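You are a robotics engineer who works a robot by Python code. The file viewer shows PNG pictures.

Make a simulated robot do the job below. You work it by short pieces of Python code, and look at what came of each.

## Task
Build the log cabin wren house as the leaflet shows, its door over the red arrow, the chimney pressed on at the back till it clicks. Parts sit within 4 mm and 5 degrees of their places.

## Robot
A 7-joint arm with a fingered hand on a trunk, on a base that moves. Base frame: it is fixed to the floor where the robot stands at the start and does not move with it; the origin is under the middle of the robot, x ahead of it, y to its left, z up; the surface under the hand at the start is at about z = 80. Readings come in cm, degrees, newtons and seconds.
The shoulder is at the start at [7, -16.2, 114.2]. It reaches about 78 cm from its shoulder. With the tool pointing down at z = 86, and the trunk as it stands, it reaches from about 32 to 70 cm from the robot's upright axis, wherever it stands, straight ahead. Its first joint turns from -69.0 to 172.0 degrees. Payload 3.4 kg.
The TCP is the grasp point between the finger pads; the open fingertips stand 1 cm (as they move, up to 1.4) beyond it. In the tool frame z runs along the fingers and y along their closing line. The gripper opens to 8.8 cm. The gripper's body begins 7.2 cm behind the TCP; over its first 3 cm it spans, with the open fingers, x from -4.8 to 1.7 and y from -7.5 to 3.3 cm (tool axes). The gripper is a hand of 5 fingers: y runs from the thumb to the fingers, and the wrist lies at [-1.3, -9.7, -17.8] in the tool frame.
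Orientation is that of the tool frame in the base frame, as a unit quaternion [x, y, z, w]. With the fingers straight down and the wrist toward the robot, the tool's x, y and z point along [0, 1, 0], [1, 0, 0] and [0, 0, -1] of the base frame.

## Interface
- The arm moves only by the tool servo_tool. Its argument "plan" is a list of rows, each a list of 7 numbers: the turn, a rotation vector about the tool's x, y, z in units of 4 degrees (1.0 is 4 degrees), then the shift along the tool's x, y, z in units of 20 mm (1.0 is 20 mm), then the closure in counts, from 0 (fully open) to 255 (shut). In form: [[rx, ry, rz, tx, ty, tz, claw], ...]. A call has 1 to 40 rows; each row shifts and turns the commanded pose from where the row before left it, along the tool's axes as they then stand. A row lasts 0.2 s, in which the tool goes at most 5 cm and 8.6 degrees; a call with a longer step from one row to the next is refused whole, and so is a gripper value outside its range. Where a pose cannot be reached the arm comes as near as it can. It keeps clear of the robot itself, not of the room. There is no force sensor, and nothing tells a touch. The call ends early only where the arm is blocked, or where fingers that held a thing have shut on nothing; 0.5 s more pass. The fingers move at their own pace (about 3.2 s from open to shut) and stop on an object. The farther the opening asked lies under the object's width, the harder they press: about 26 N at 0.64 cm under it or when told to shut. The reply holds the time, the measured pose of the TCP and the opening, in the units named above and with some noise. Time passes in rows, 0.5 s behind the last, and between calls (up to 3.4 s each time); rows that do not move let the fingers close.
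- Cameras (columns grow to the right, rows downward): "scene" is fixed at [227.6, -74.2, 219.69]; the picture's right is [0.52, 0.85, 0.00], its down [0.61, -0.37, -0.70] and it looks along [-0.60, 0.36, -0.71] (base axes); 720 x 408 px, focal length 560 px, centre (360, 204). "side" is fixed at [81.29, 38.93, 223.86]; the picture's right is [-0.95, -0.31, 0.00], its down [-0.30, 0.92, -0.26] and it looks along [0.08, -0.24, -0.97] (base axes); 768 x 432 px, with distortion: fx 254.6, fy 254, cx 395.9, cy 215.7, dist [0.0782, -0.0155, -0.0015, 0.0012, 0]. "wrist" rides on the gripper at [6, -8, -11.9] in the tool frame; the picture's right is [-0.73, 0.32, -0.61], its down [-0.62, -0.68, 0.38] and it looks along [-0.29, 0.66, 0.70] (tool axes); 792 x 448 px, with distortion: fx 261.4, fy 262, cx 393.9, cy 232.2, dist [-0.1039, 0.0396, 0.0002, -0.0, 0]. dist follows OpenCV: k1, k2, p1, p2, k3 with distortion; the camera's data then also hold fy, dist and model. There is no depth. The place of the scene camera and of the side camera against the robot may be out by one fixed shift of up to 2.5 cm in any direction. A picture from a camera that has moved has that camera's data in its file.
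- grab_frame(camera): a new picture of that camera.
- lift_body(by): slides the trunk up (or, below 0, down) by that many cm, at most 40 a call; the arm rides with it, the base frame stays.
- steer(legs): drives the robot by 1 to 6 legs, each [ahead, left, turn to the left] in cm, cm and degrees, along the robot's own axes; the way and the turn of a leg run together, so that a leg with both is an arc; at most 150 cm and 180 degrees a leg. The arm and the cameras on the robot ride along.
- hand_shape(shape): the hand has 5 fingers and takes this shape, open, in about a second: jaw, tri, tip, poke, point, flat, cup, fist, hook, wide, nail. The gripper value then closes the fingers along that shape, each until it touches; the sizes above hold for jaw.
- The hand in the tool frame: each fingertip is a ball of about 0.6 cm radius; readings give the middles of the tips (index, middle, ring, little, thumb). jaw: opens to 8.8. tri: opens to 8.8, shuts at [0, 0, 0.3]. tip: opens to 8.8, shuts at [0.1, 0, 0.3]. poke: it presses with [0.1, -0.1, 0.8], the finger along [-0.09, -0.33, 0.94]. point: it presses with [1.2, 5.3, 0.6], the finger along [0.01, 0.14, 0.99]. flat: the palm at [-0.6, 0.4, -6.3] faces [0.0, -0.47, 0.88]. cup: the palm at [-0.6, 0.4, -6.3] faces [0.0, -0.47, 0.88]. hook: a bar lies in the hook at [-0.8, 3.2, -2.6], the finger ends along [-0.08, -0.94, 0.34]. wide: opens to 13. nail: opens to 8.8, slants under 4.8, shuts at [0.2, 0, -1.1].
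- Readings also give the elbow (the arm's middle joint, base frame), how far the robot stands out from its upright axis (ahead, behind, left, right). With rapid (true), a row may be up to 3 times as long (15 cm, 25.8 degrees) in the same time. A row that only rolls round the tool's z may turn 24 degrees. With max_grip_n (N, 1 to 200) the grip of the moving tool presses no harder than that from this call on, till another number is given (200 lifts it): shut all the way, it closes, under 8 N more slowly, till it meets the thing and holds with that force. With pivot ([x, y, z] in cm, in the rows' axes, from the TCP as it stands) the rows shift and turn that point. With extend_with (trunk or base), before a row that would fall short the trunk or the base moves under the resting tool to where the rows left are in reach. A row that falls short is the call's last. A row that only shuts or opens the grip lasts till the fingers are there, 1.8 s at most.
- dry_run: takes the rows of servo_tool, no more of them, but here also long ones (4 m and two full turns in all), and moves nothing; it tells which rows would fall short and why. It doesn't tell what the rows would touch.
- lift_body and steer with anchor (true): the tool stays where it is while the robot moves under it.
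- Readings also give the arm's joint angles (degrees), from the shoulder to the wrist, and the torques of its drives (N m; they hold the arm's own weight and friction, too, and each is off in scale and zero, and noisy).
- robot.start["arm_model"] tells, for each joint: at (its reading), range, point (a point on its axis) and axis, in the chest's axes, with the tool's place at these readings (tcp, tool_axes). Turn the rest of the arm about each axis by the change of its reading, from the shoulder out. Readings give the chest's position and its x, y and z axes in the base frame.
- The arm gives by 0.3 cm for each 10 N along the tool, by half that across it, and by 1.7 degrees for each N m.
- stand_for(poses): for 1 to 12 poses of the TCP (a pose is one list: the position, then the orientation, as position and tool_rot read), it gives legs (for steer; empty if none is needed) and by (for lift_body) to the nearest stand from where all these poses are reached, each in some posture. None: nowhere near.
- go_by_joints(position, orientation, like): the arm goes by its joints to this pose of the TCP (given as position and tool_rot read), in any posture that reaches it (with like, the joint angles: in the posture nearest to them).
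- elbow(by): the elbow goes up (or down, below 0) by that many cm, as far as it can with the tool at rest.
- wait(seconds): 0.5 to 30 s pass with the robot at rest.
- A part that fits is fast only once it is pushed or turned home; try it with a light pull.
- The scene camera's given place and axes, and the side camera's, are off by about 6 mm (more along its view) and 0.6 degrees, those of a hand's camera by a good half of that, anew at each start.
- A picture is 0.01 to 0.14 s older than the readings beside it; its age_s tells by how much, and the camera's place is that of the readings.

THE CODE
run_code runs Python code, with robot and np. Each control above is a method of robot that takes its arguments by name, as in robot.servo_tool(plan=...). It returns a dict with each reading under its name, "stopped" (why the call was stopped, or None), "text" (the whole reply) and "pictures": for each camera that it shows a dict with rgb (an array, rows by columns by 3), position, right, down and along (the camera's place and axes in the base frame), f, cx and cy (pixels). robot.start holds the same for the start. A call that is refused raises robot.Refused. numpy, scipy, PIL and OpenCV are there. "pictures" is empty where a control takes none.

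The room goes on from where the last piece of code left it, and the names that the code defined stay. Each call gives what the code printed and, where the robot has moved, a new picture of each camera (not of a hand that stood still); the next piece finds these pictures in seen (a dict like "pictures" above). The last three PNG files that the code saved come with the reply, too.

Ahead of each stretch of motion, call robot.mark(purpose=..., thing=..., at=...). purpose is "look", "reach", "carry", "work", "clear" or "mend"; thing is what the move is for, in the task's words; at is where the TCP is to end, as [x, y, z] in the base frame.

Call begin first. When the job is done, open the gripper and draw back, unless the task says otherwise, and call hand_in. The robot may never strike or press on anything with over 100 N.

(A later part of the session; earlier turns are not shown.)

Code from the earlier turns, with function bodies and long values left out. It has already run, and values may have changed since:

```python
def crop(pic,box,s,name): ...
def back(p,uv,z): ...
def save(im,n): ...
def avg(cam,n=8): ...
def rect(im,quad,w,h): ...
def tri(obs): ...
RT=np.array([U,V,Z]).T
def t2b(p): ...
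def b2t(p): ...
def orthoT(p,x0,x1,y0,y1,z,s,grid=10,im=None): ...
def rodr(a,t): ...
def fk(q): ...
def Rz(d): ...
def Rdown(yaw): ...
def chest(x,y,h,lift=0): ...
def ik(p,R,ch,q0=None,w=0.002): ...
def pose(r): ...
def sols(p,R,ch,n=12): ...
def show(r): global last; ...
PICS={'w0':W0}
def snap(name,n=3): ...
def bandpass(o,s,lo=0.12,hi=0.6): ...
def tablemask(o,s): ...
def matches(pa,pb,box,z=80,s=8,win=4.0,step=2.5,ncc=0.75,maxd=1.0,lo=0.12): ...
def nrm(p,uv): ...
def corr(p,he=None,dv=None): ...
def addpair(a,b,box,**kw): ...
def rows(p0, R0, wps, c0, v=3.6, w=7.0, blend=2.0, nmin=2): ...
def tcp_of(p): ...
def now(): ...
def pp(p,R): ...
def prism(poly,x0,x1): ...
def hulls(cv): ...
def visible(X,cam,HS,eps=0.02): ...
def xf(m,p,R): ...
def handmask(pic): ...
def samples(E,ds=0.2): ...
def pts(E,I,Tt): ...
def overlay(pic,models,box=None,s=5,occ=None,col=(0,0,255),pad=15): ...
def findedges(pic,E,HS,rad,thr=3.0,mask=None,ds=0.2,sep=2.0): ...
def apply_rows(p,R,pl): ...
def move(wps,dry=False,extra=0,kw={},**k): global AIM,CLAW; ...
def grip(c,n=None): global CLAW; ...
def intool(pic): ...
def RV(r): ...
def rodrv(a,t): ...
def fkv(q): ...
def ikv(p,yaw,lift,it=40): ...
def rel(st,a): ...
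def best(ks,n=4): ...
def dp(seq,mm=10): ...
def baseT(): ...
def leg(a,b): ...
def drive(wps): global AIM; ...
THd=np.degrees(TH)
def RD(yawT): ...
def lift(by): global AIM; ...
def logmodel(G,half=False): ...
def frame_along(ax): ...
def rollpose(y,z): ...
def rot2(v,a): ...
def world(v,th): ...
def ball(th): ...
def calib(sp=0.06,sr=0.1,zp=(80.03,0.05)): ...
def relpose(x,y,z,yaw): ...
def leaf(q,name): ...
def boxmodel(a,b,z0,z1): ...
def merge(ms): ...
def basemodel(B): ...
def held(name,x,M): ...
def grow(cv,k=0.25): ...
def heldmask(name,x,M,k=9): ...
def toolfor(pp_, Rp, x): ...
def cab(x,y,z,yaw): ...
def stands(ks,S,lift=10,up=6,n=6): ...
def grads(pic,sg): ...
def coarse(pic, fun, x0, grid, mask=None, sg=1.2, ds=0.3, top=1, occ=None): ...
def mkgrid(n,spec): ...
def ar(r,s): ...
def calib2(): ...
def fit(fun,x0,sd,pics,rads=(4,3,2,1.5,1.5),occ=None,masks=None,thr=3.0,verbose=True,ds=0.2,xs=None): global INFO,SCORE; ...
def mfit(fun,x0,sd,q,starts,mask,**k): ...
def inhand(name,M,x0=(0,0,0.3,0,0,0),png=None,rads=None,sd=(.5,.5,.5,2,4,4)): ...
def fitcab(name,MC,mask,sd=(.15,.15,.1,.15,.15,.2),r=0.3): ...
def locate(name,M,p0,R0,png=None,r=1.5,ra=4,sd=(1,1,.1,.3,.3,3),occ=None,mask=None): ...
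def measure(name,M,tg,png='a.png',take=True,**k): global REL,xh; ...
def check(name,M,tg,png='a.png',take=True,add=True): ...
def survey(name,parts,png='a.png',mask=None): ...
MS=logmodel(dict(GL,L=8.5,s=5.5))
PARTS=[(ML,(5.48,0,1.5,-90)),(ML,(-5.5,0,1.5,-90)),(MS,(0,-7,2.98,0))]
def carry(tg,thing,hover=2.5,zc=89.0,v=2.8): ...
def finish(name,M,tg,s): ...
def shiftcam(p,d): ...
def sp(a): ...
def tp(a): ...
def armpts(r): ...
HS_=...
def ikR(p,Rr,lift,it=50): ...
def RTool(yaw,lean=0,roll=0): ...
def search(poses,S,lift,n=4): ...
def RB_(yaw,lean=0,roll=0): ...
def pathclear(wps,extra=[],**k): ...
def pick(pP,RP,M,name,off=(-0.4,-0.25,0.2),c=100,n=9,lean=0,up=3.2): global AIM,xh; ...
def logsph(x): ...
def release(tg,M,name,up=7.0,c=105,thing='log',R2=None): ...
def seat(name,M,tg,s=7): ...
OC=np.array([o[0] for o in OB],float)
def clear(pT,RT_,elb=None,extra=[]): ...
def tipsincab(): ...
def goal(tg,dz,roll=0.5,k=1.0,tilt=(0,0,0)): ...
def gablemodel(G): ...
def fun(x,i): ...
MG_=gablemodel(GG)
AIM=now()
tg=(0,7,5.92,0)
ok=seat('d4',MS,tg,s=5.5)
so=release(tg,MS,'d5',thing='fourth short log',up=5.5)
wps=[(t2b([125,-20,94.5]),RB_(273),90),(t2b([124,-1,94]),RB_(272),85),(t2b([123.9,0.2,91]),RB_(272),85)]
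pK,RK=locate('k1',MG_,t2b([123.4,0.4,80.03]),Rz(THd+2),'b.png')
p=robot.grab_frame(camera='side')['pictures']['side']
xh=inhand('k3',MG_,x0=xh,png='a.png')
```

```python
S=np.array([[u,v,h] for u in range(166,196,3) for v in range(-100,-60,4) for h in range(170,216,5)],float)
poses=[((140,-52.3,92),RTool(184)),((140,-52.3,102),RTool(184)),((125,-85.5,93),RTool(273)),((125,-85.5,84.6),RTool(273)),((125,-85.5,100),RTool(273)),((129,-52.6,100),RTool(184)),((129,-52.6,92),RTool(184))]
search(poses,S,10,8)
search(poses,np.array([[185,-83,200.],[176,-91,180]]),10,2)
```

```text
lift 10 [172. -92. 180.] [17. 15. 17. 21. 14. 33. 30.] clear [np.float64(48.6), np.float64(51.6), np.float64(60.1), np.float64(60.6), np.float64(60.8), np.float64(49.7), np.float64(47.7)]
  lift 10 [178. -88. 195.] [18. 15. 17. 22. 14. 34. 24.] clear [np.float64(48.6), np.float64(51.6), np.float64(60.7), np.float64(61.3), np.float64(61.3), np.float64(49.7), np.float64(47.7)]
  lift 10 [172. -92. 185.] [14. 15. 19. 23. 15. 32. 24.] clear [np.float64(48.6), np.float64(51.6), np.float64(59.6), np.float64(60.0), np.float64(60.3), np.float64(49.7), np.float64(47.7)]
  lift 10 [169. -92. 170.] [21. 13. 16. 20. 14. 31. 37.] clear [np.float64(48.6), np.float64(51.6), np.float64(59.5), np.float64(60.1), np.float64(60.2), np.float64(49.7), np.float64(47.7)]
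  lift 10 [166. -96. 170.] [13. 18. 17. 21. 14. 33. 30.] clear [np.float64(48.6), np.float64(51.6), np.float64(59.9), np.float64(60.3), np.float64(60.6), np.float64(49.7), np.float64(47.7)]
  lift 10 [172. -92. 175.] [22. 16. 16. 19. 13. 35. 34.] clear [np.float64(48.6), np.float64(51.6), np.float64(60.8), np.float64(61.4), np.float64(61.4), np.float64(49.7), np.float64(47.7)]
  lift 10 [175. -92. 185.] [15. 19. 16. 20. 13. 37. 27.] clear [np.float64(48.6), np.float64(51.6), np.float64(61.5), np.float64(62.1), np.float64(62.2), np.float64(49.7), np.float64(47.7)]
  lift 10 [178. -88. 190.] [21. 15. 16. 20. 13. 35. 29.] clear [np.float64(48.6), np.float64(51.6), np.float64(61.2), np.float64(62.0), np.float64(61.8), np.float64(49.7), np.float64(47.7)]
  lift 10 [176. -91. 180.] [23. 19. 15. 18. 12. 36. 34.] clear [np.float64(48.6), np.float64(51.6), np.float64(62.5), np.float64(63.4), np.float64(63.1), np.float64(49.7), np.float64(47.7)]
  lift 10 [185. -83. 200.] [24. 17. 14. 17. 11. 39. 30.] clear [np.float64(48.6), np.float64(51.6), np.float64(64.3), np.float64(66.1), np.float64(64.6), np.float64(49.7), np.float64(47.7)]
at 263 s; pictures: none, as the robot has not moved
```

```python
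tg=(5.5,0,5.93,-90)
pt,Rt=toolfor(*cab(tg[0],tg[1],tg[2]+4.6,tg[3]),np.r_[xh[:3],0,0,2.9])
st=np.array([[178,-88,190.]]); yawT=np.degrees(np.arctan2(Rt[1,1],Rt[0,1]))-THd
pr,yr=rel(st,(*b2t(pt),yawT)); p1,R1=relpose(*pr[0],yr[0]); print(b2t(pt),yawT,b2t(p1))
robot.mark(purpose='carry',thing='door gable',at=(pt-[0,0,4.6]).tolist())
p,R=AIM
move([(p+[0,0,3.5],R,255,1.8),(p1,R1,255)],v=2.6,w=6.5)
snap('k4',2); xh=inhand('k4',MG_,x0=xh)
assert last['gripper_width']>1.5 and abs(xh[2]-4.65)<0.4
drive([st[0]]); AIM=now()
off,ang=measure('k5',MG_,tg)
```

```text
[139.64 -52.3   96.82] -175.45053264080408 [124.22   4.19  96.82]
t 266.7 stop None | p [112.5   53.23  96.99] T [124.39   4.17  96.99] yaw -140.31 zax [-0.004, -0.003, -1.0] w 2.32
   q [64.0, 111.5, -94.0, 127.2, 50.8, -30.4, 44.8] base [164.29, 46.29, -134.6] chest [164.13, 46.64, 123.88]
   err T [-0.03 -0.14  0.21] [-0.11  0.25 -0.09] 15 rows
fit [-0.51, -0.43, 4.67, -0.51, -0.67, 2.76] sd [0.01, 0.01, 0.02, 0.12, 0.2, 0.1] n [288] rms 0.33 score 181 of [181, 181, 181, 180, 180]
[[  9.5   65.26 -12.  ]]
t 270.4 stop None | p [148.32   8.31  96.99] T [139.42 -51.28  96.99] yaw -151.85 zax [-0.002, -0.003, -1.0] w 2.32
   q [63.9, 111.5, -94.1, 127.1, 51.0, -30.1, 44.5] base [197.74, -8.98, -146.1] chest [197.51, -8.57, 124.05]
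   baseT [ 177.91  -86.77 -169.5 ] aim err [-0.05  0.12  0.23] [-0.07  0.15 -0.27]
fit [-0.51, -0.44, 4.65, -0.13, -0.61, 2.69] sd [0.01, 0.01, 0.02, 0.15, 0.2, 0.09] n [288] rms 0.37 score 143 of [143, 143, 142, 140, 142]
fit [-0.1, -0.06, 0.2, 0.0, 0.07, -0.02] sd [0.0, 0.01, 0.01, 0.07, 0.06, 0.03] n [892] rms 0.51 score 458 of [458, 458, 458]
PART off [-0.33  1.19  4.64] ang [0.55 0.23 0.46] | by readings [-0.42  1.12  4.83]
at 270 s; pictures: scene, wrist, side, a.png
```

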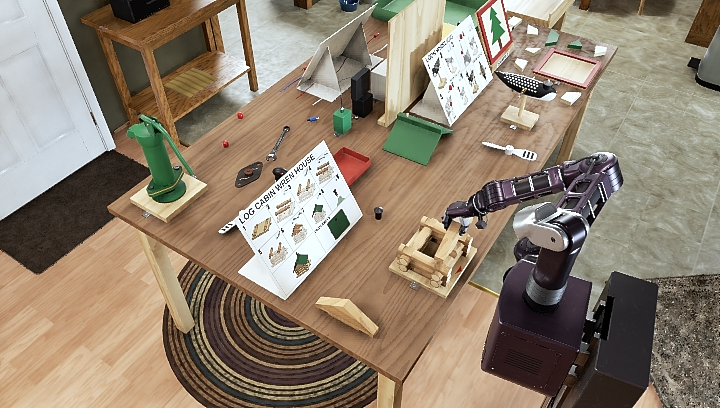

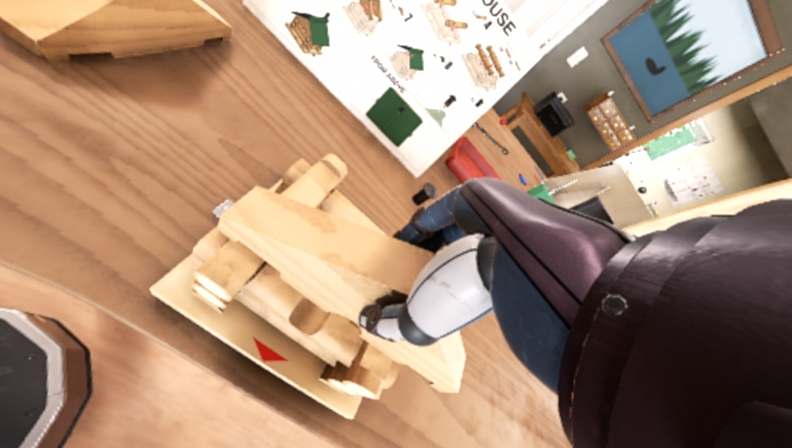

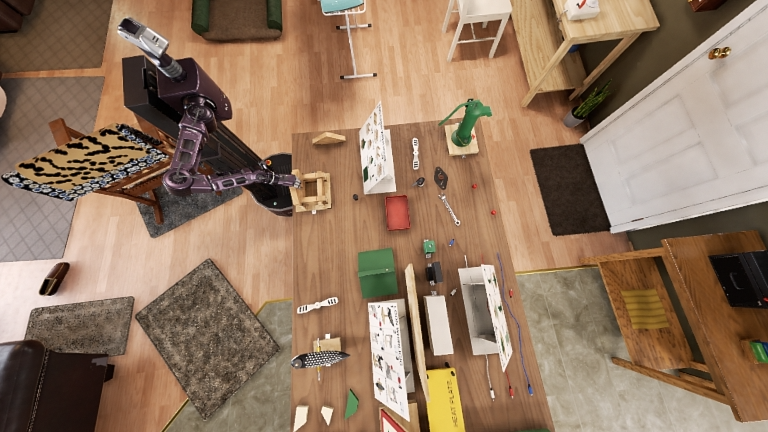

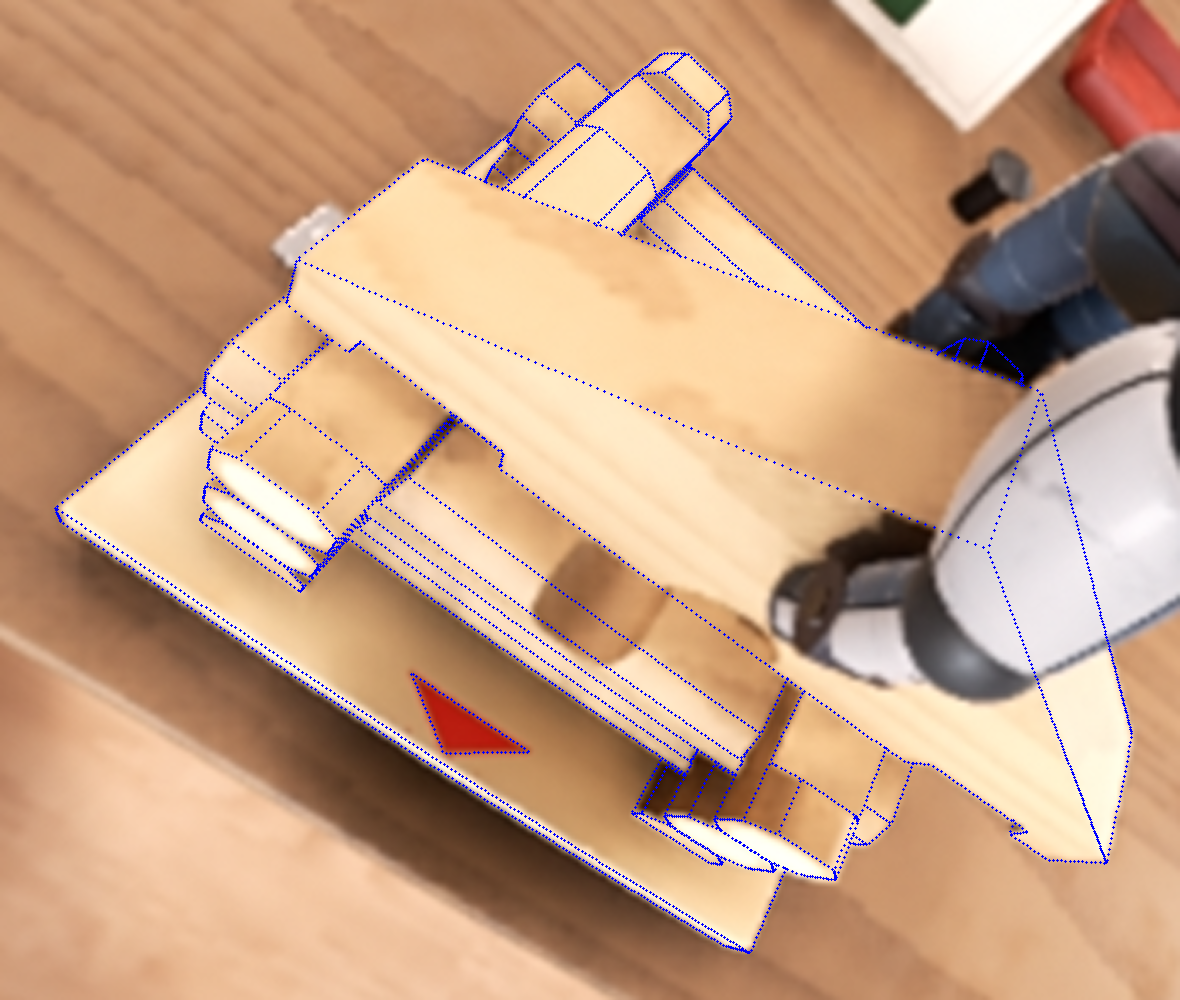

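```python
def seatg(name,M,tg,s=7):
    move([(*goal(tg,1.9,roll=1),255,1.3),(*goal(tg,0.8,roll=1),255,0.6)],v=1.0,blend=0.3)
    off,ang=measure(name+'a',M,tg)
    worst=max(abs(off[0])+abs(np.radians(ang[2]))*s,abs(off[1])); print('worst',round(worst,2))
    if worst>0.27: return False
    return finish(name+'b',M,tg,s)
print(seatg('k6',MG_,tg))
```

```text
t 271.8 stop None | p [149.08   7.15  93.08] T [139.66 -52.64  93.08] yaw -152.26 zax [0.002, -0.008, -1.0] w 2.32
   q [68.1, 107.2, -104.9, 126.0, 36.0, -29.1, 57.2] base [197.74, -8.98, -146.1] chest [197.6, -8.69, 123.98]
   err T [ 0.02 -0.11 -0.04] [ 0.09  0.1  -0.15] 6 rows
fit [-0.5, -0.46, 4.66, -0.33, -0.6, 2.35] sd [0.01, 0.01, 0.02, 0.17, 0.24, 0.11] n [262] rms 0.37 score 122 of [119, 122, 122, 121, 121]
fit [-0.01, -0.02, 0.09, 0.02, 0.03, -0.12] sd [0.0, 0.01, 0.01, 0.06, 0.06, 0.03] n [887] rms 0.53 score 467 of [467, 465, 465]
PART off [-0.05 -0.15  0.86] ang [0.06 0.34 0.3 ] | by readings [-0.06 -0.18  0.95]
worst 0.15
t 272.9 stop None | p [149.15   7.31  92.28] T [139.79 -52.53  92.28] yaw -152.42 zax [0.004, -0.009, -1.0] w 2.32
   q [68.7, 106.5, -107.0, 125.1, 33.5, -28.3, 59.1] base [197.74, -8.98, -146.1] chest [197.61, -8.68, 123.98]
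   err T [ 0.09 -0.12 -0.02] [0.09 0.17 0.01] 4 rows
fit [-0.53, -0.42, 4.68, -0.86, -1.35, 2.82] sd [0.01, 0.02, 0.02, 0.16, 0.26, 0.12] n [265] rms 0.38 score 109 of [109, 107, 109, 107, 107]
fit [0.02, -0.0, 0.05, 0.01, 0.02, -0.11] sd [0.0, 0.01, 0.01, 0.06, 0.05, 0.03] n [871] rms 0.54 score 467 of [466, 466, 467]
PART off [-0.03 -0.03  0.07] ang [ 0.76  0.86 -0.21] | by readings [-0.01 -0.05  0.12]
True
at 273 s; pictures: scene, wrist, side, a.png
```

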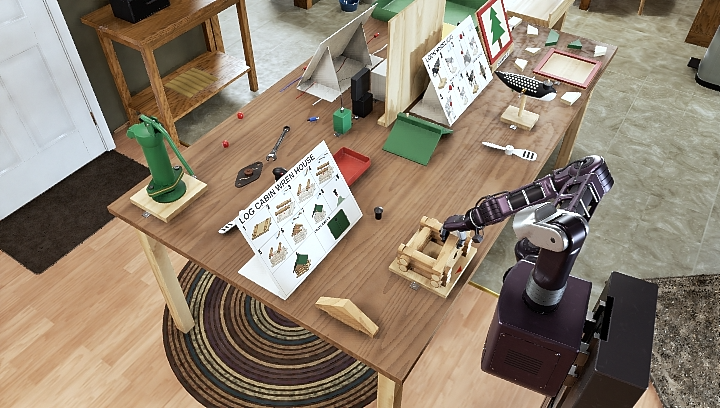

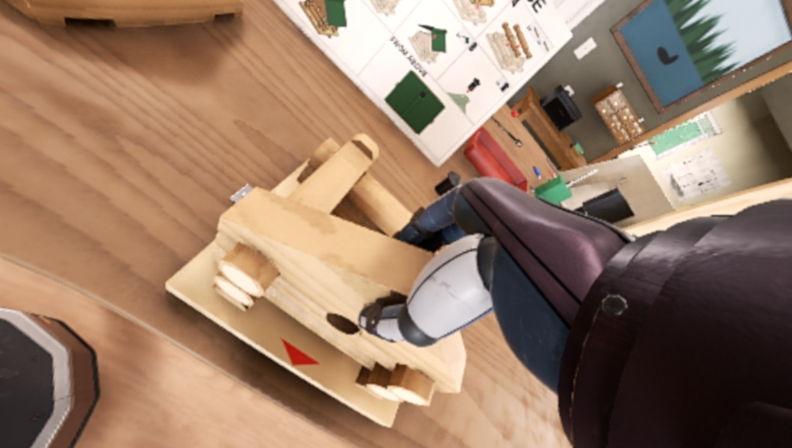

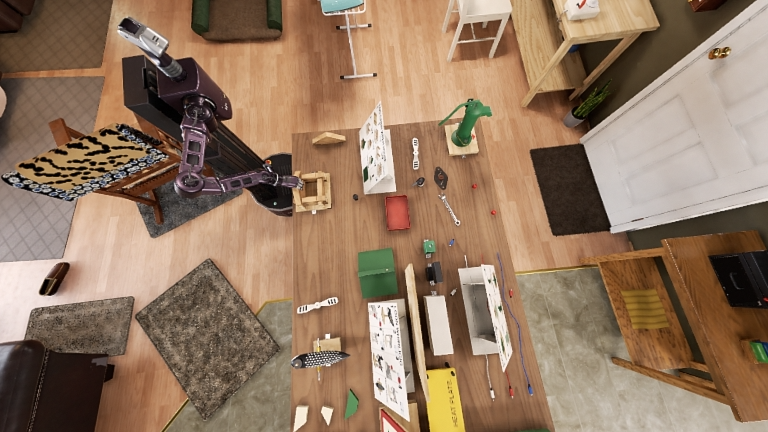

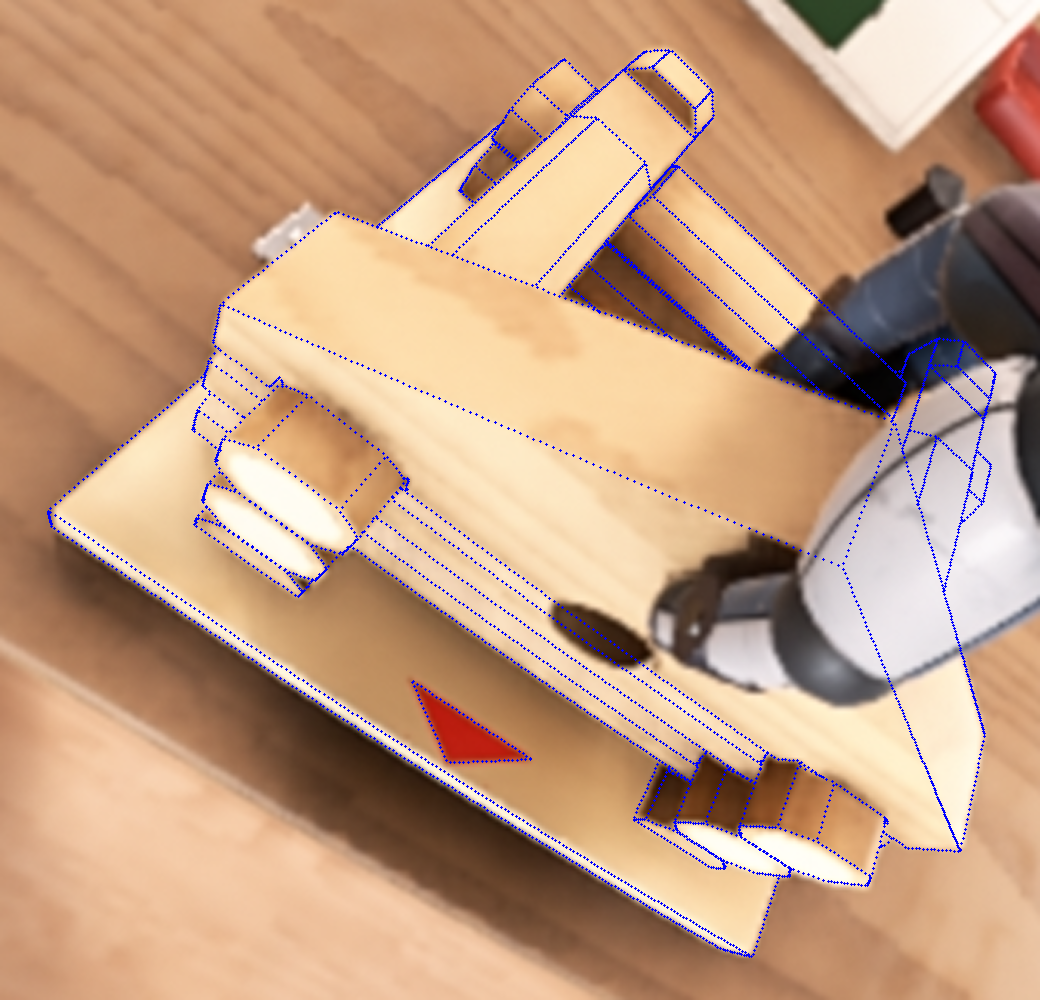

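```python
x=release(tg,MG_,'k7',up=7.0,thing='door gable')
assert np.abs(x[:3]).max()<0.25 and np.abs(x[3:]).max()<2
pG,RG=t2b([124.52,-85.32,80.03]),RT@Rz(2.86)
robot.mark(purpose='reach',thing='plain gable',at=(pG+[0,0,4.6]).tolist())
move([(t2b([135,-65,99]),RD(215),90),(t2b([126,-83.5,95]),RD(268),85),(t2b([125.05,-85.5,91.2]),RD(272.8),85,2.0)],v=3.6,w=7)
snap('p1',4); pG,RG=locate('p1',MG_,pG,RG,png='b.png')
```

```text
t 274.1 stop None | p [149.07   7.46  92.37] T [139.77 -52.36  92.37] yaw -152.26 zax [0.004, -0.009, -1.0] w 5.52
   q [68.7, 106.6, -107.1, 125.1, 33.4, -28.2, 59.1] base [197.74, -8.98, -146.1] chest [197.62, -8.69, 123.98]
   tips [[0.54, 3.21, 0.41], [-0.9, 3.16, 0.34]] [0.0, -3.3, 0.29]
t 275.6 stop None | p [149.12   7.45  99.37] T [139.81 -52.39  99.37] yaw -152.52 zax [-0.002, -0.003, -1.0] w 5.87
   q [63.6, 113.7, -89.0, 131.1, 54.9, -34.3, 43.9] base [197.74, -8.98, -146.1] chest [197.63, -8.67, 123.94]
   err T [ 0.08 -0.03  0.07] [-0.27  0.26  0.04] 5 rows
fit [-0.03, -0.02, 0.12, -0.17, 0.01, -0.1, 0.02, -0.02, 0.02, 0.28, -0.05, 0.02] sd [0.0, 0.01, 0.01, 0.06, 0.05, 0.03, 0.02, 0.01, 0.03, 0.15, 0.15, 0.1] n [1388] rms 0.48 score 766
SEAT off [ 0.02 -0.02  0.02] ang [ 0.28 -0.05  0.02]
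t 279.9 stop None | p [148.92 -28.55  91.15] T [125.33 -85.35  91.15] yaw -63.76 zax [0.003, 0.003, -1.0] w 6.02
   q [64.0, 41.4, -77.8, 81.3, 101.2, -57.0, -54.0] base [197.74, -8.98, -146.1] chest [197.46, -8.91, 123.96]
   err T [ 0.12  0.05 -0.04] [-0.1  -0.16  0.03] 16 rows
fit [-0.1, -0.12, 0.13, -0.43, 0.24, -0.28] sd [0.01, 0.01, 0.02, 0.09, 0.09, 0.05] n [319] rms 0.26 score 241 of [240, 240, 241, 240, 241]
   at T [124.42 -85.44  80.16] ypr [ 2.58  0.24 -0.43]
at 280 s; pictures: scene, wrist, side, a.png, b.png
```

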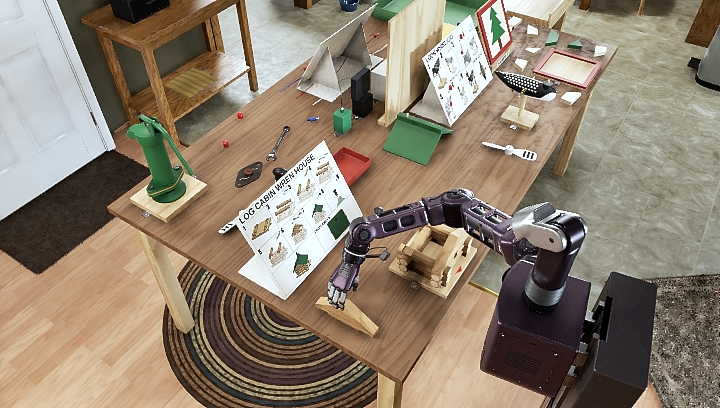

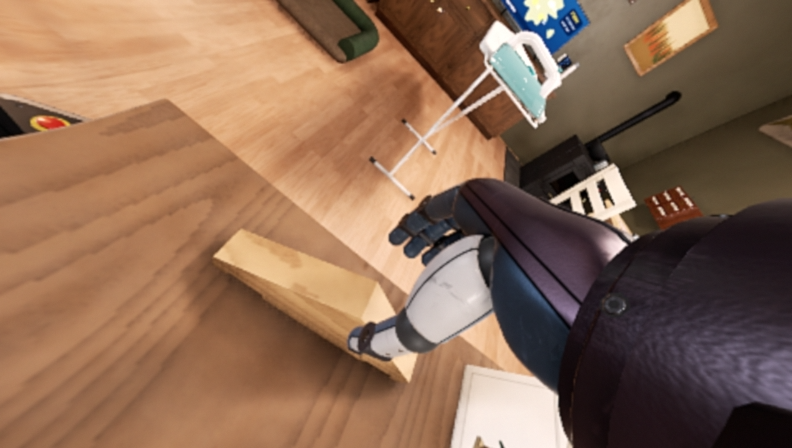

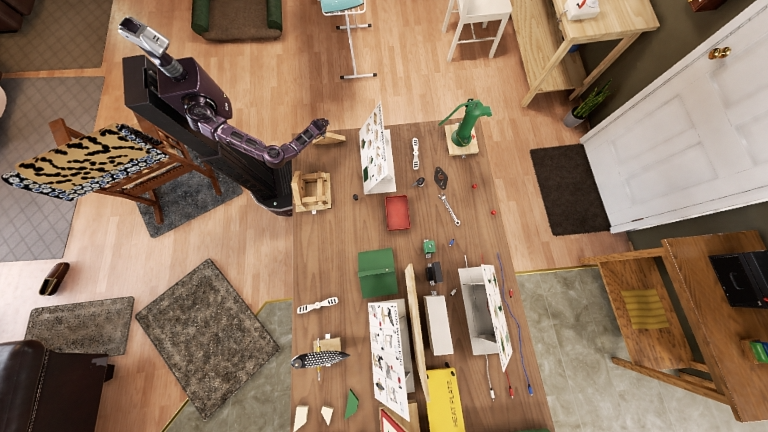

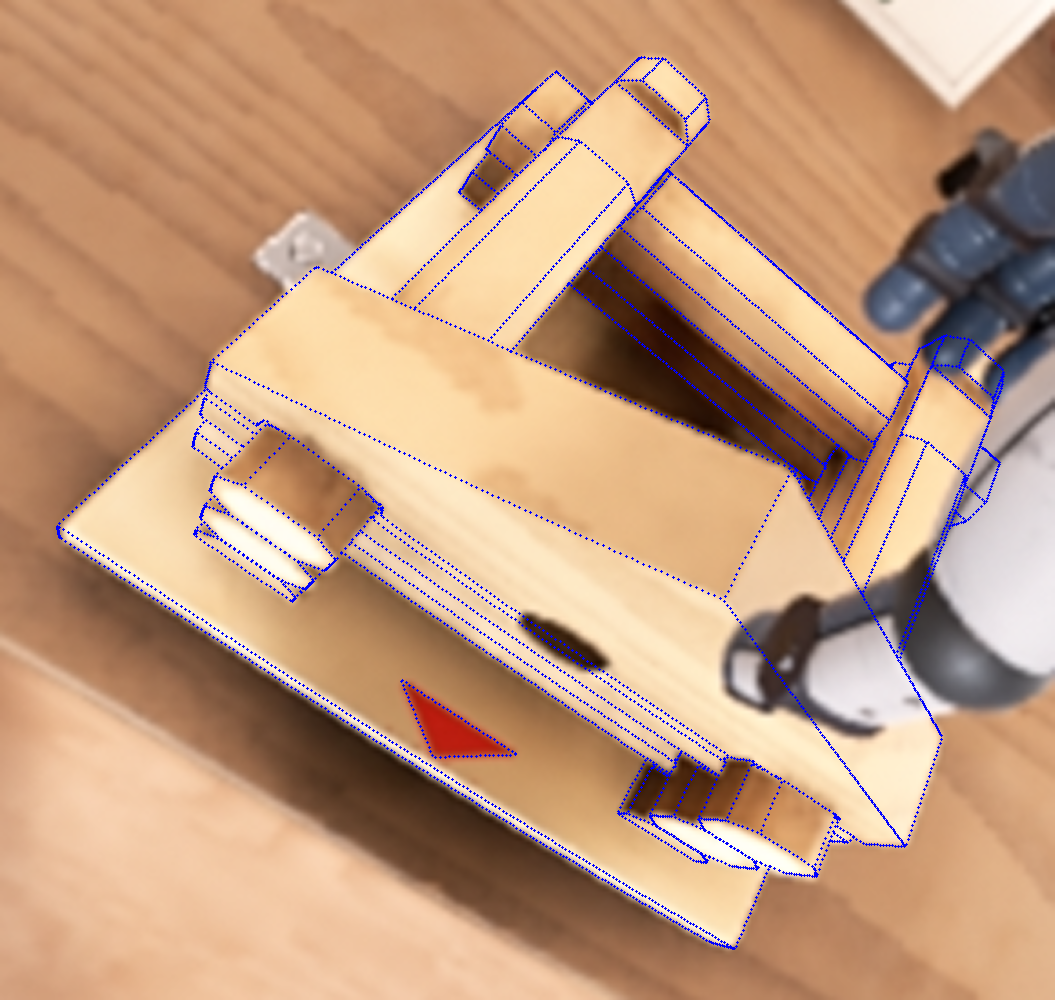

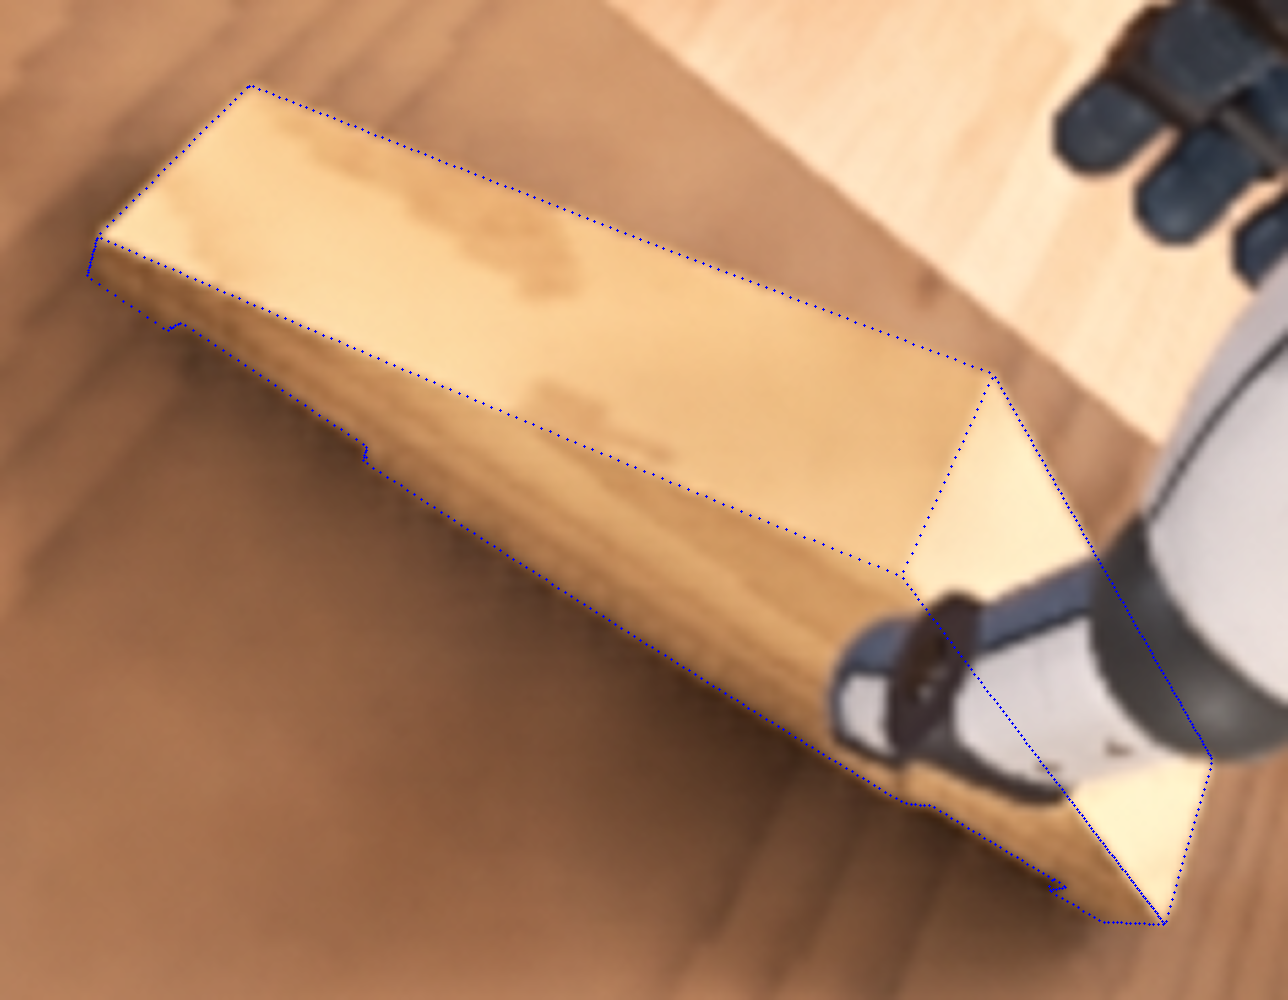

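```python
print(b2t(np.array(last['elbow'])))
assert last['elbow'][2]>109
robot.mark(purpose='reach',thing='plain gable',at=(pG+[0,0,4.6]).tolist())
pick(pG,RG,MG_,'p2',off=(-0.5,-0.33,4.6),up=4.5,n=10)
snap('p3',3); xh=inhand('p3',MG_,x0=xh,png='a.png'); print(b2t(np.array(last['elbow'])))
```

```text
[142.42 -58.45 113.65]
t 281.4 stop None | p [148.89 -29.18  84.63] T [125.06 -85.91  84.63] yaw -63.76 zax [0.003, 0.003, -1.0] w 5.55
   q [58.4, 36.4, -79.0, 71.0, 102.4, -52.6, -63.0] base [197.74, -8.98, -146.1] chest [197.46, -8.93, 123.96]
   err T [ 0.08  0.03 -0.2 ] [-0.01 -0.38  0.3 ] 5 rows
fit [-0.47, -0.38, 4.53, -0.4, -0.8, 0.42] sd [0.01, 0.01, 0.01, 0.09, 0.13, 0.06] n [273] rms 0.29 score 196 of [194, 196, 195, 194, 193]
t 283.5 stop None | p [148.89 -29.2   84.65] T [125.05 -85.93  84.65] yaw -63.76 zax [0.003, 0.003, -1.0] w 2.36
   q [58.4, 36.4, -79.0, 71.1, 102.4, -52.6, -63.0] base [197.74, -8.98, -146.1] chest [197.46, -8.94, 123.96]
   tips [[0.52, 1.66, 0.39], [-0.89, 1.62, 0.3]] [0.09, -2.11, 0.2]
fit [-0.41, -0.45, 4.52, 0.49, -0.68, 3.08] sd [0.01, 0.01, 0.01, 0.09, 0.13, 0.06] n [301] rms 0.31 score 217 of [216, 216, 216, 217, 217]
[142.93 -60.61 110.6 ]
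at 284 s; pictures: scene, wrist, side, a.png
```

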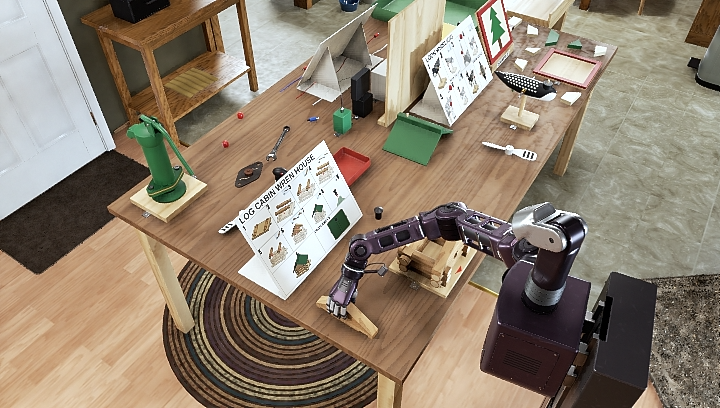

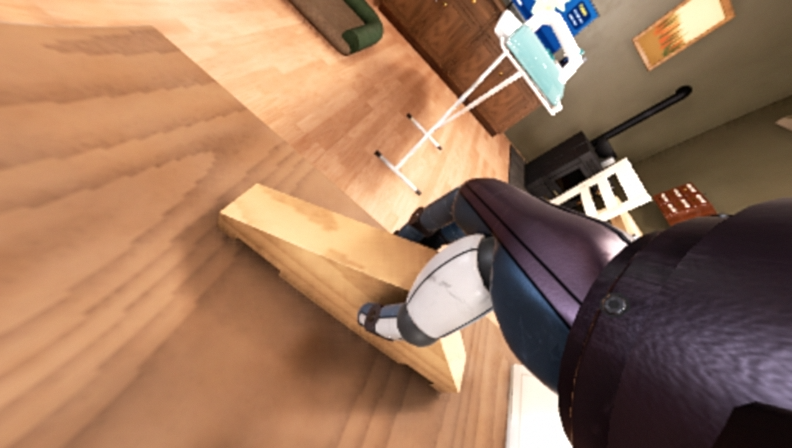

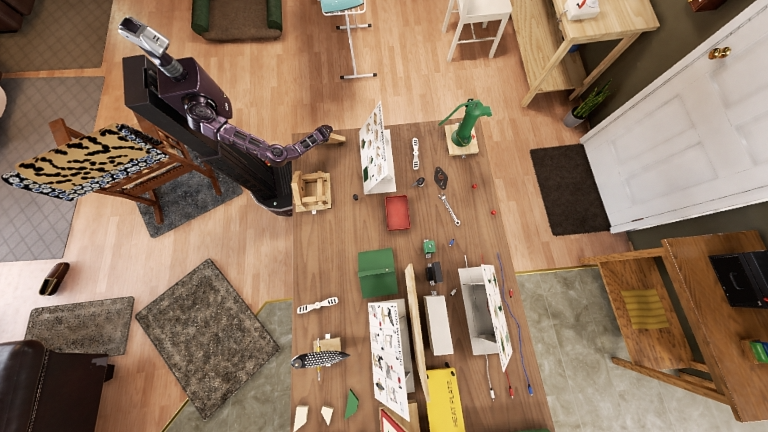

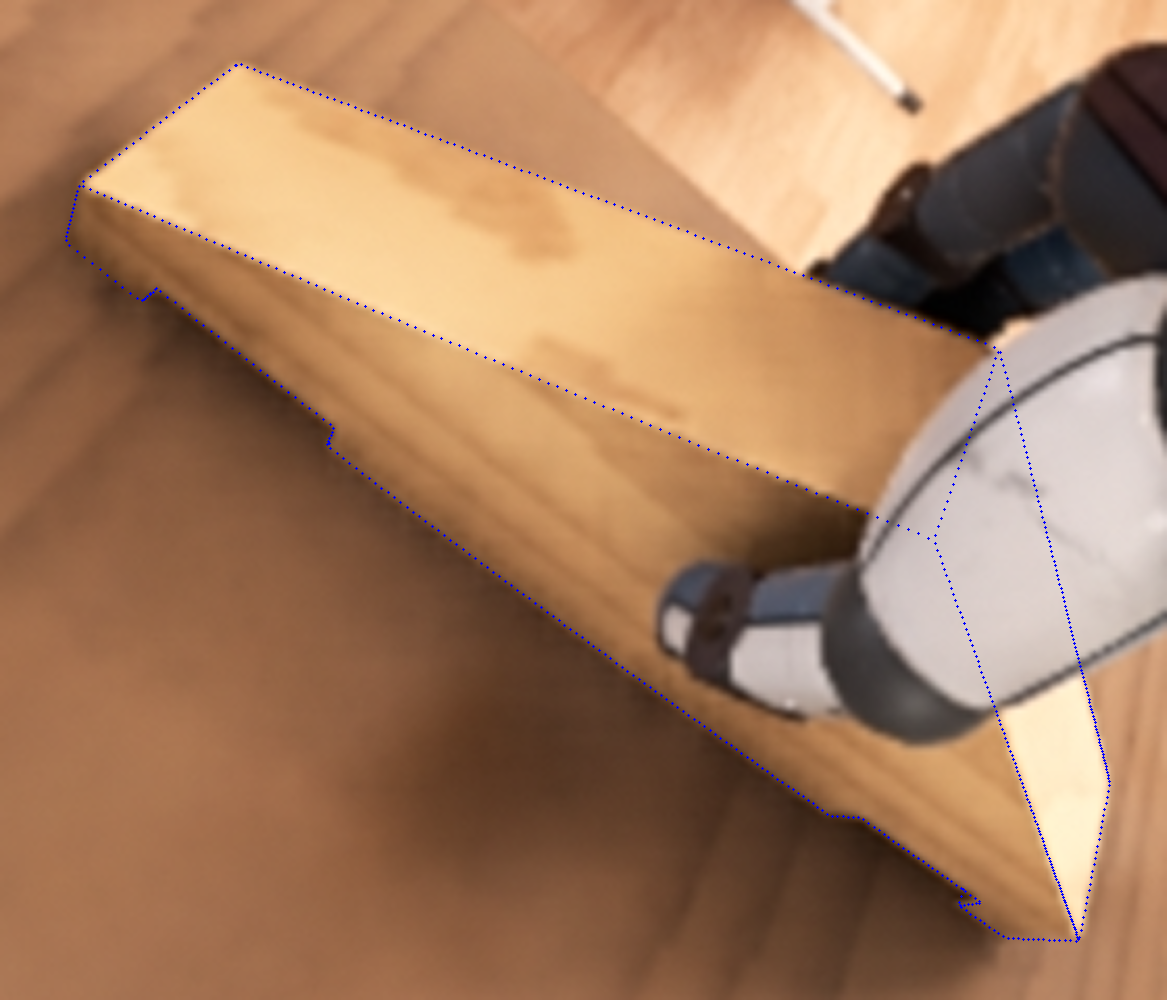

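```python
tg=(-5.5,0,5.93,-90)
pt,Rt=toolfor(*cab(tg[0],tg[1],tg[2]+3.0,tg[3]),np.r_[xh[:3],0,0,2.8])
robot.mark(purpose='carry',thing='plain gable',at=(pt-[0,0,3.0]).tolist())
p,R=AIM
move([(p+[0,0,3.5],R,255,1.8),(t2b([126,-76,95.8]),RD(236),255),(t2b([128.3,-57,97.2]),RD(187),255),(pt+[0,0,1.2],Rt,255,2.2),(pt,Rt,255,1.3)],v=2.8,w=6.5)
off,ang=measure('p4',MG_,tg)
```

```text
t 288.5 stop None | p [139.19   2.85  95.13] T [128.87 -52.66  95.13] yaw -152.42 zax [0.0, -0.0, -1.0] w 2.27
   q [54.8, 92.1, -78.6, 109.2, 57.0, -35.5, 41.7] base [197.74, -8.98, -146.1] chest [197.44, -8.68, 123.85]
   err T [0.04 0.08 0.07] [ 0.01  0.2  -0.13] 20 rows
fit [-0.59, -0.37, 4.53, -0.7, -1.7, 1.0] sd [0.01, 0.01, 0.02, 0.14, 0.18, 0.08] n [272] rms 0.35 score 152 of [152, 152, 152, 152, 152]
fit [-0.1, 0.1, 0.05, 0.12, 0.39, -0.08] sd [0.01, 0.0, 0.01, 0.06, 0.04, 0.04] n [540] rms 0.43 score 271 of [271, 271, 271]
PART off [-0.02  0.17  2.96] ang [1.57 0.55 1.75] | by readings [-0.07  0.26  3.06]
at 289 s; pictures: scene, wrist, side, a.png
```

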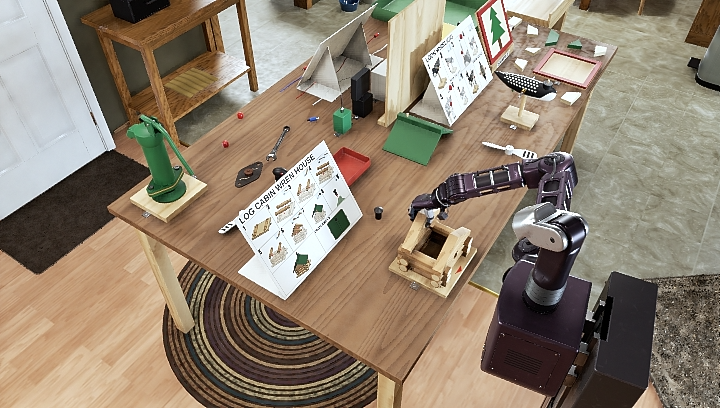

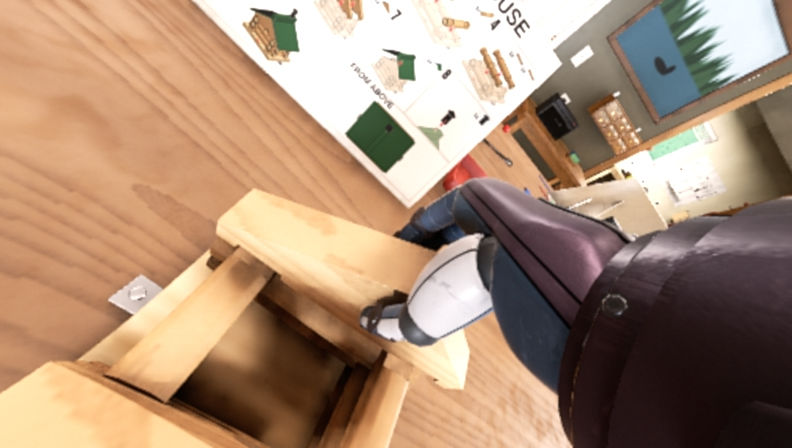

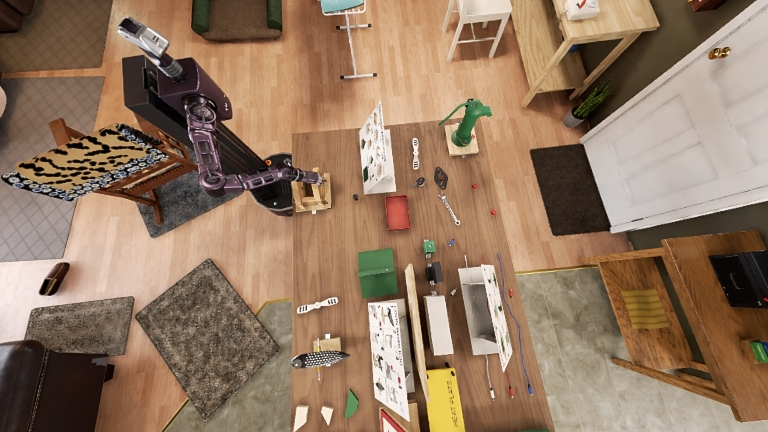

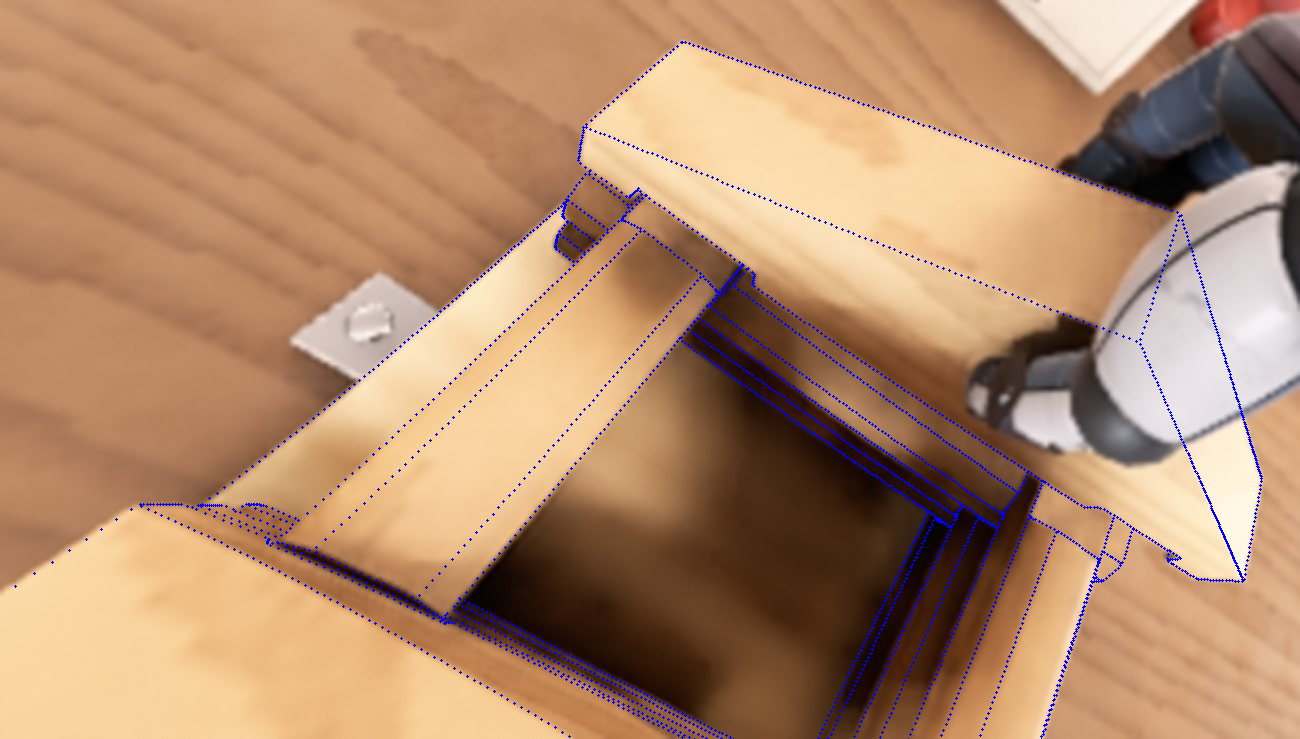

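```python
print(seatg('p5',MG_,tg))
```

```text
t 289.6 stop None | p [139.13   2.7   92.78] T [128.76 -52.78  92.78] yaw -153.84 zax [0.023, -0.016, -1.0] w 2.31
   q [52.9, 90.1, -80.0, 106.4, 55.4, -33.0, 44.6] base [197.74, -8.98, -146.1] chest [197.44, -8.68, 123.85]
   err T [0.01 0.09 0.03] [ 0.21 -0.17  0.14] 4 rows
fit [-0.57, -0.38, 4.52, -0.67, -1.82, 1.61] sd [0.01, 0.01, 0.01, 0.09, 0.13, 0.07] n [298] rms 0.34 score 182 of [181, 180, 182, 180, 182]
fit [-0.08, 0.07, 0.09, 0.16, 0.38, -0.0] sd [0.01, 0.0, 0.01, 0.05, 0.05, 0.04] n [427] rms 0.44 score 214 of [214, 214, 214]
PART off [-0.02  0.05  0.74] ang [ 0.26 -0.4  -0.41] | by readings [-0.05  0.1   0.87]
worst 0.07
t 290.7 stop None | p [139.03   2.77  92.24] T [128.7  -52.67  92.24] yaw -153.85 zax [0.017, -0.025, -1.0] w 2.31
   q [52.0, 89.4, -80.6, 105.5, 53.8, -31.3, 46.0] base [197.74, -8.98, -146.1] chest [197.49, -8.68, 123.85]
   err T [-0.05  0.01 -0.01] [ 0.07  0.11 -0.11] 4 rows
fit [-0.59, -0.39, 4.51, -0.48, -2.26, 1.65] sd [0.01, 0.01, 0.01, 0.1, 0.14, 0.07] n [275] rms 0.37 score 181 of [181, 180, 179, 179, 180]
fit [-0.06, 0.02, 0.06, 0.23, 0.23, -0.06] sd [0.01, 0.0, 0.01, 0.05, 0.05, 0.04] n [386] rms 0.48 score 190 of [188, 190, 190]
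PART off [-0.07 -0.01  0.04] ang [ 0.35 -0.03 -0.39] | by readings [-0.11 -0.01  0.12]
True
at 291 s; pictures: scene, wrist, side, a.png
```

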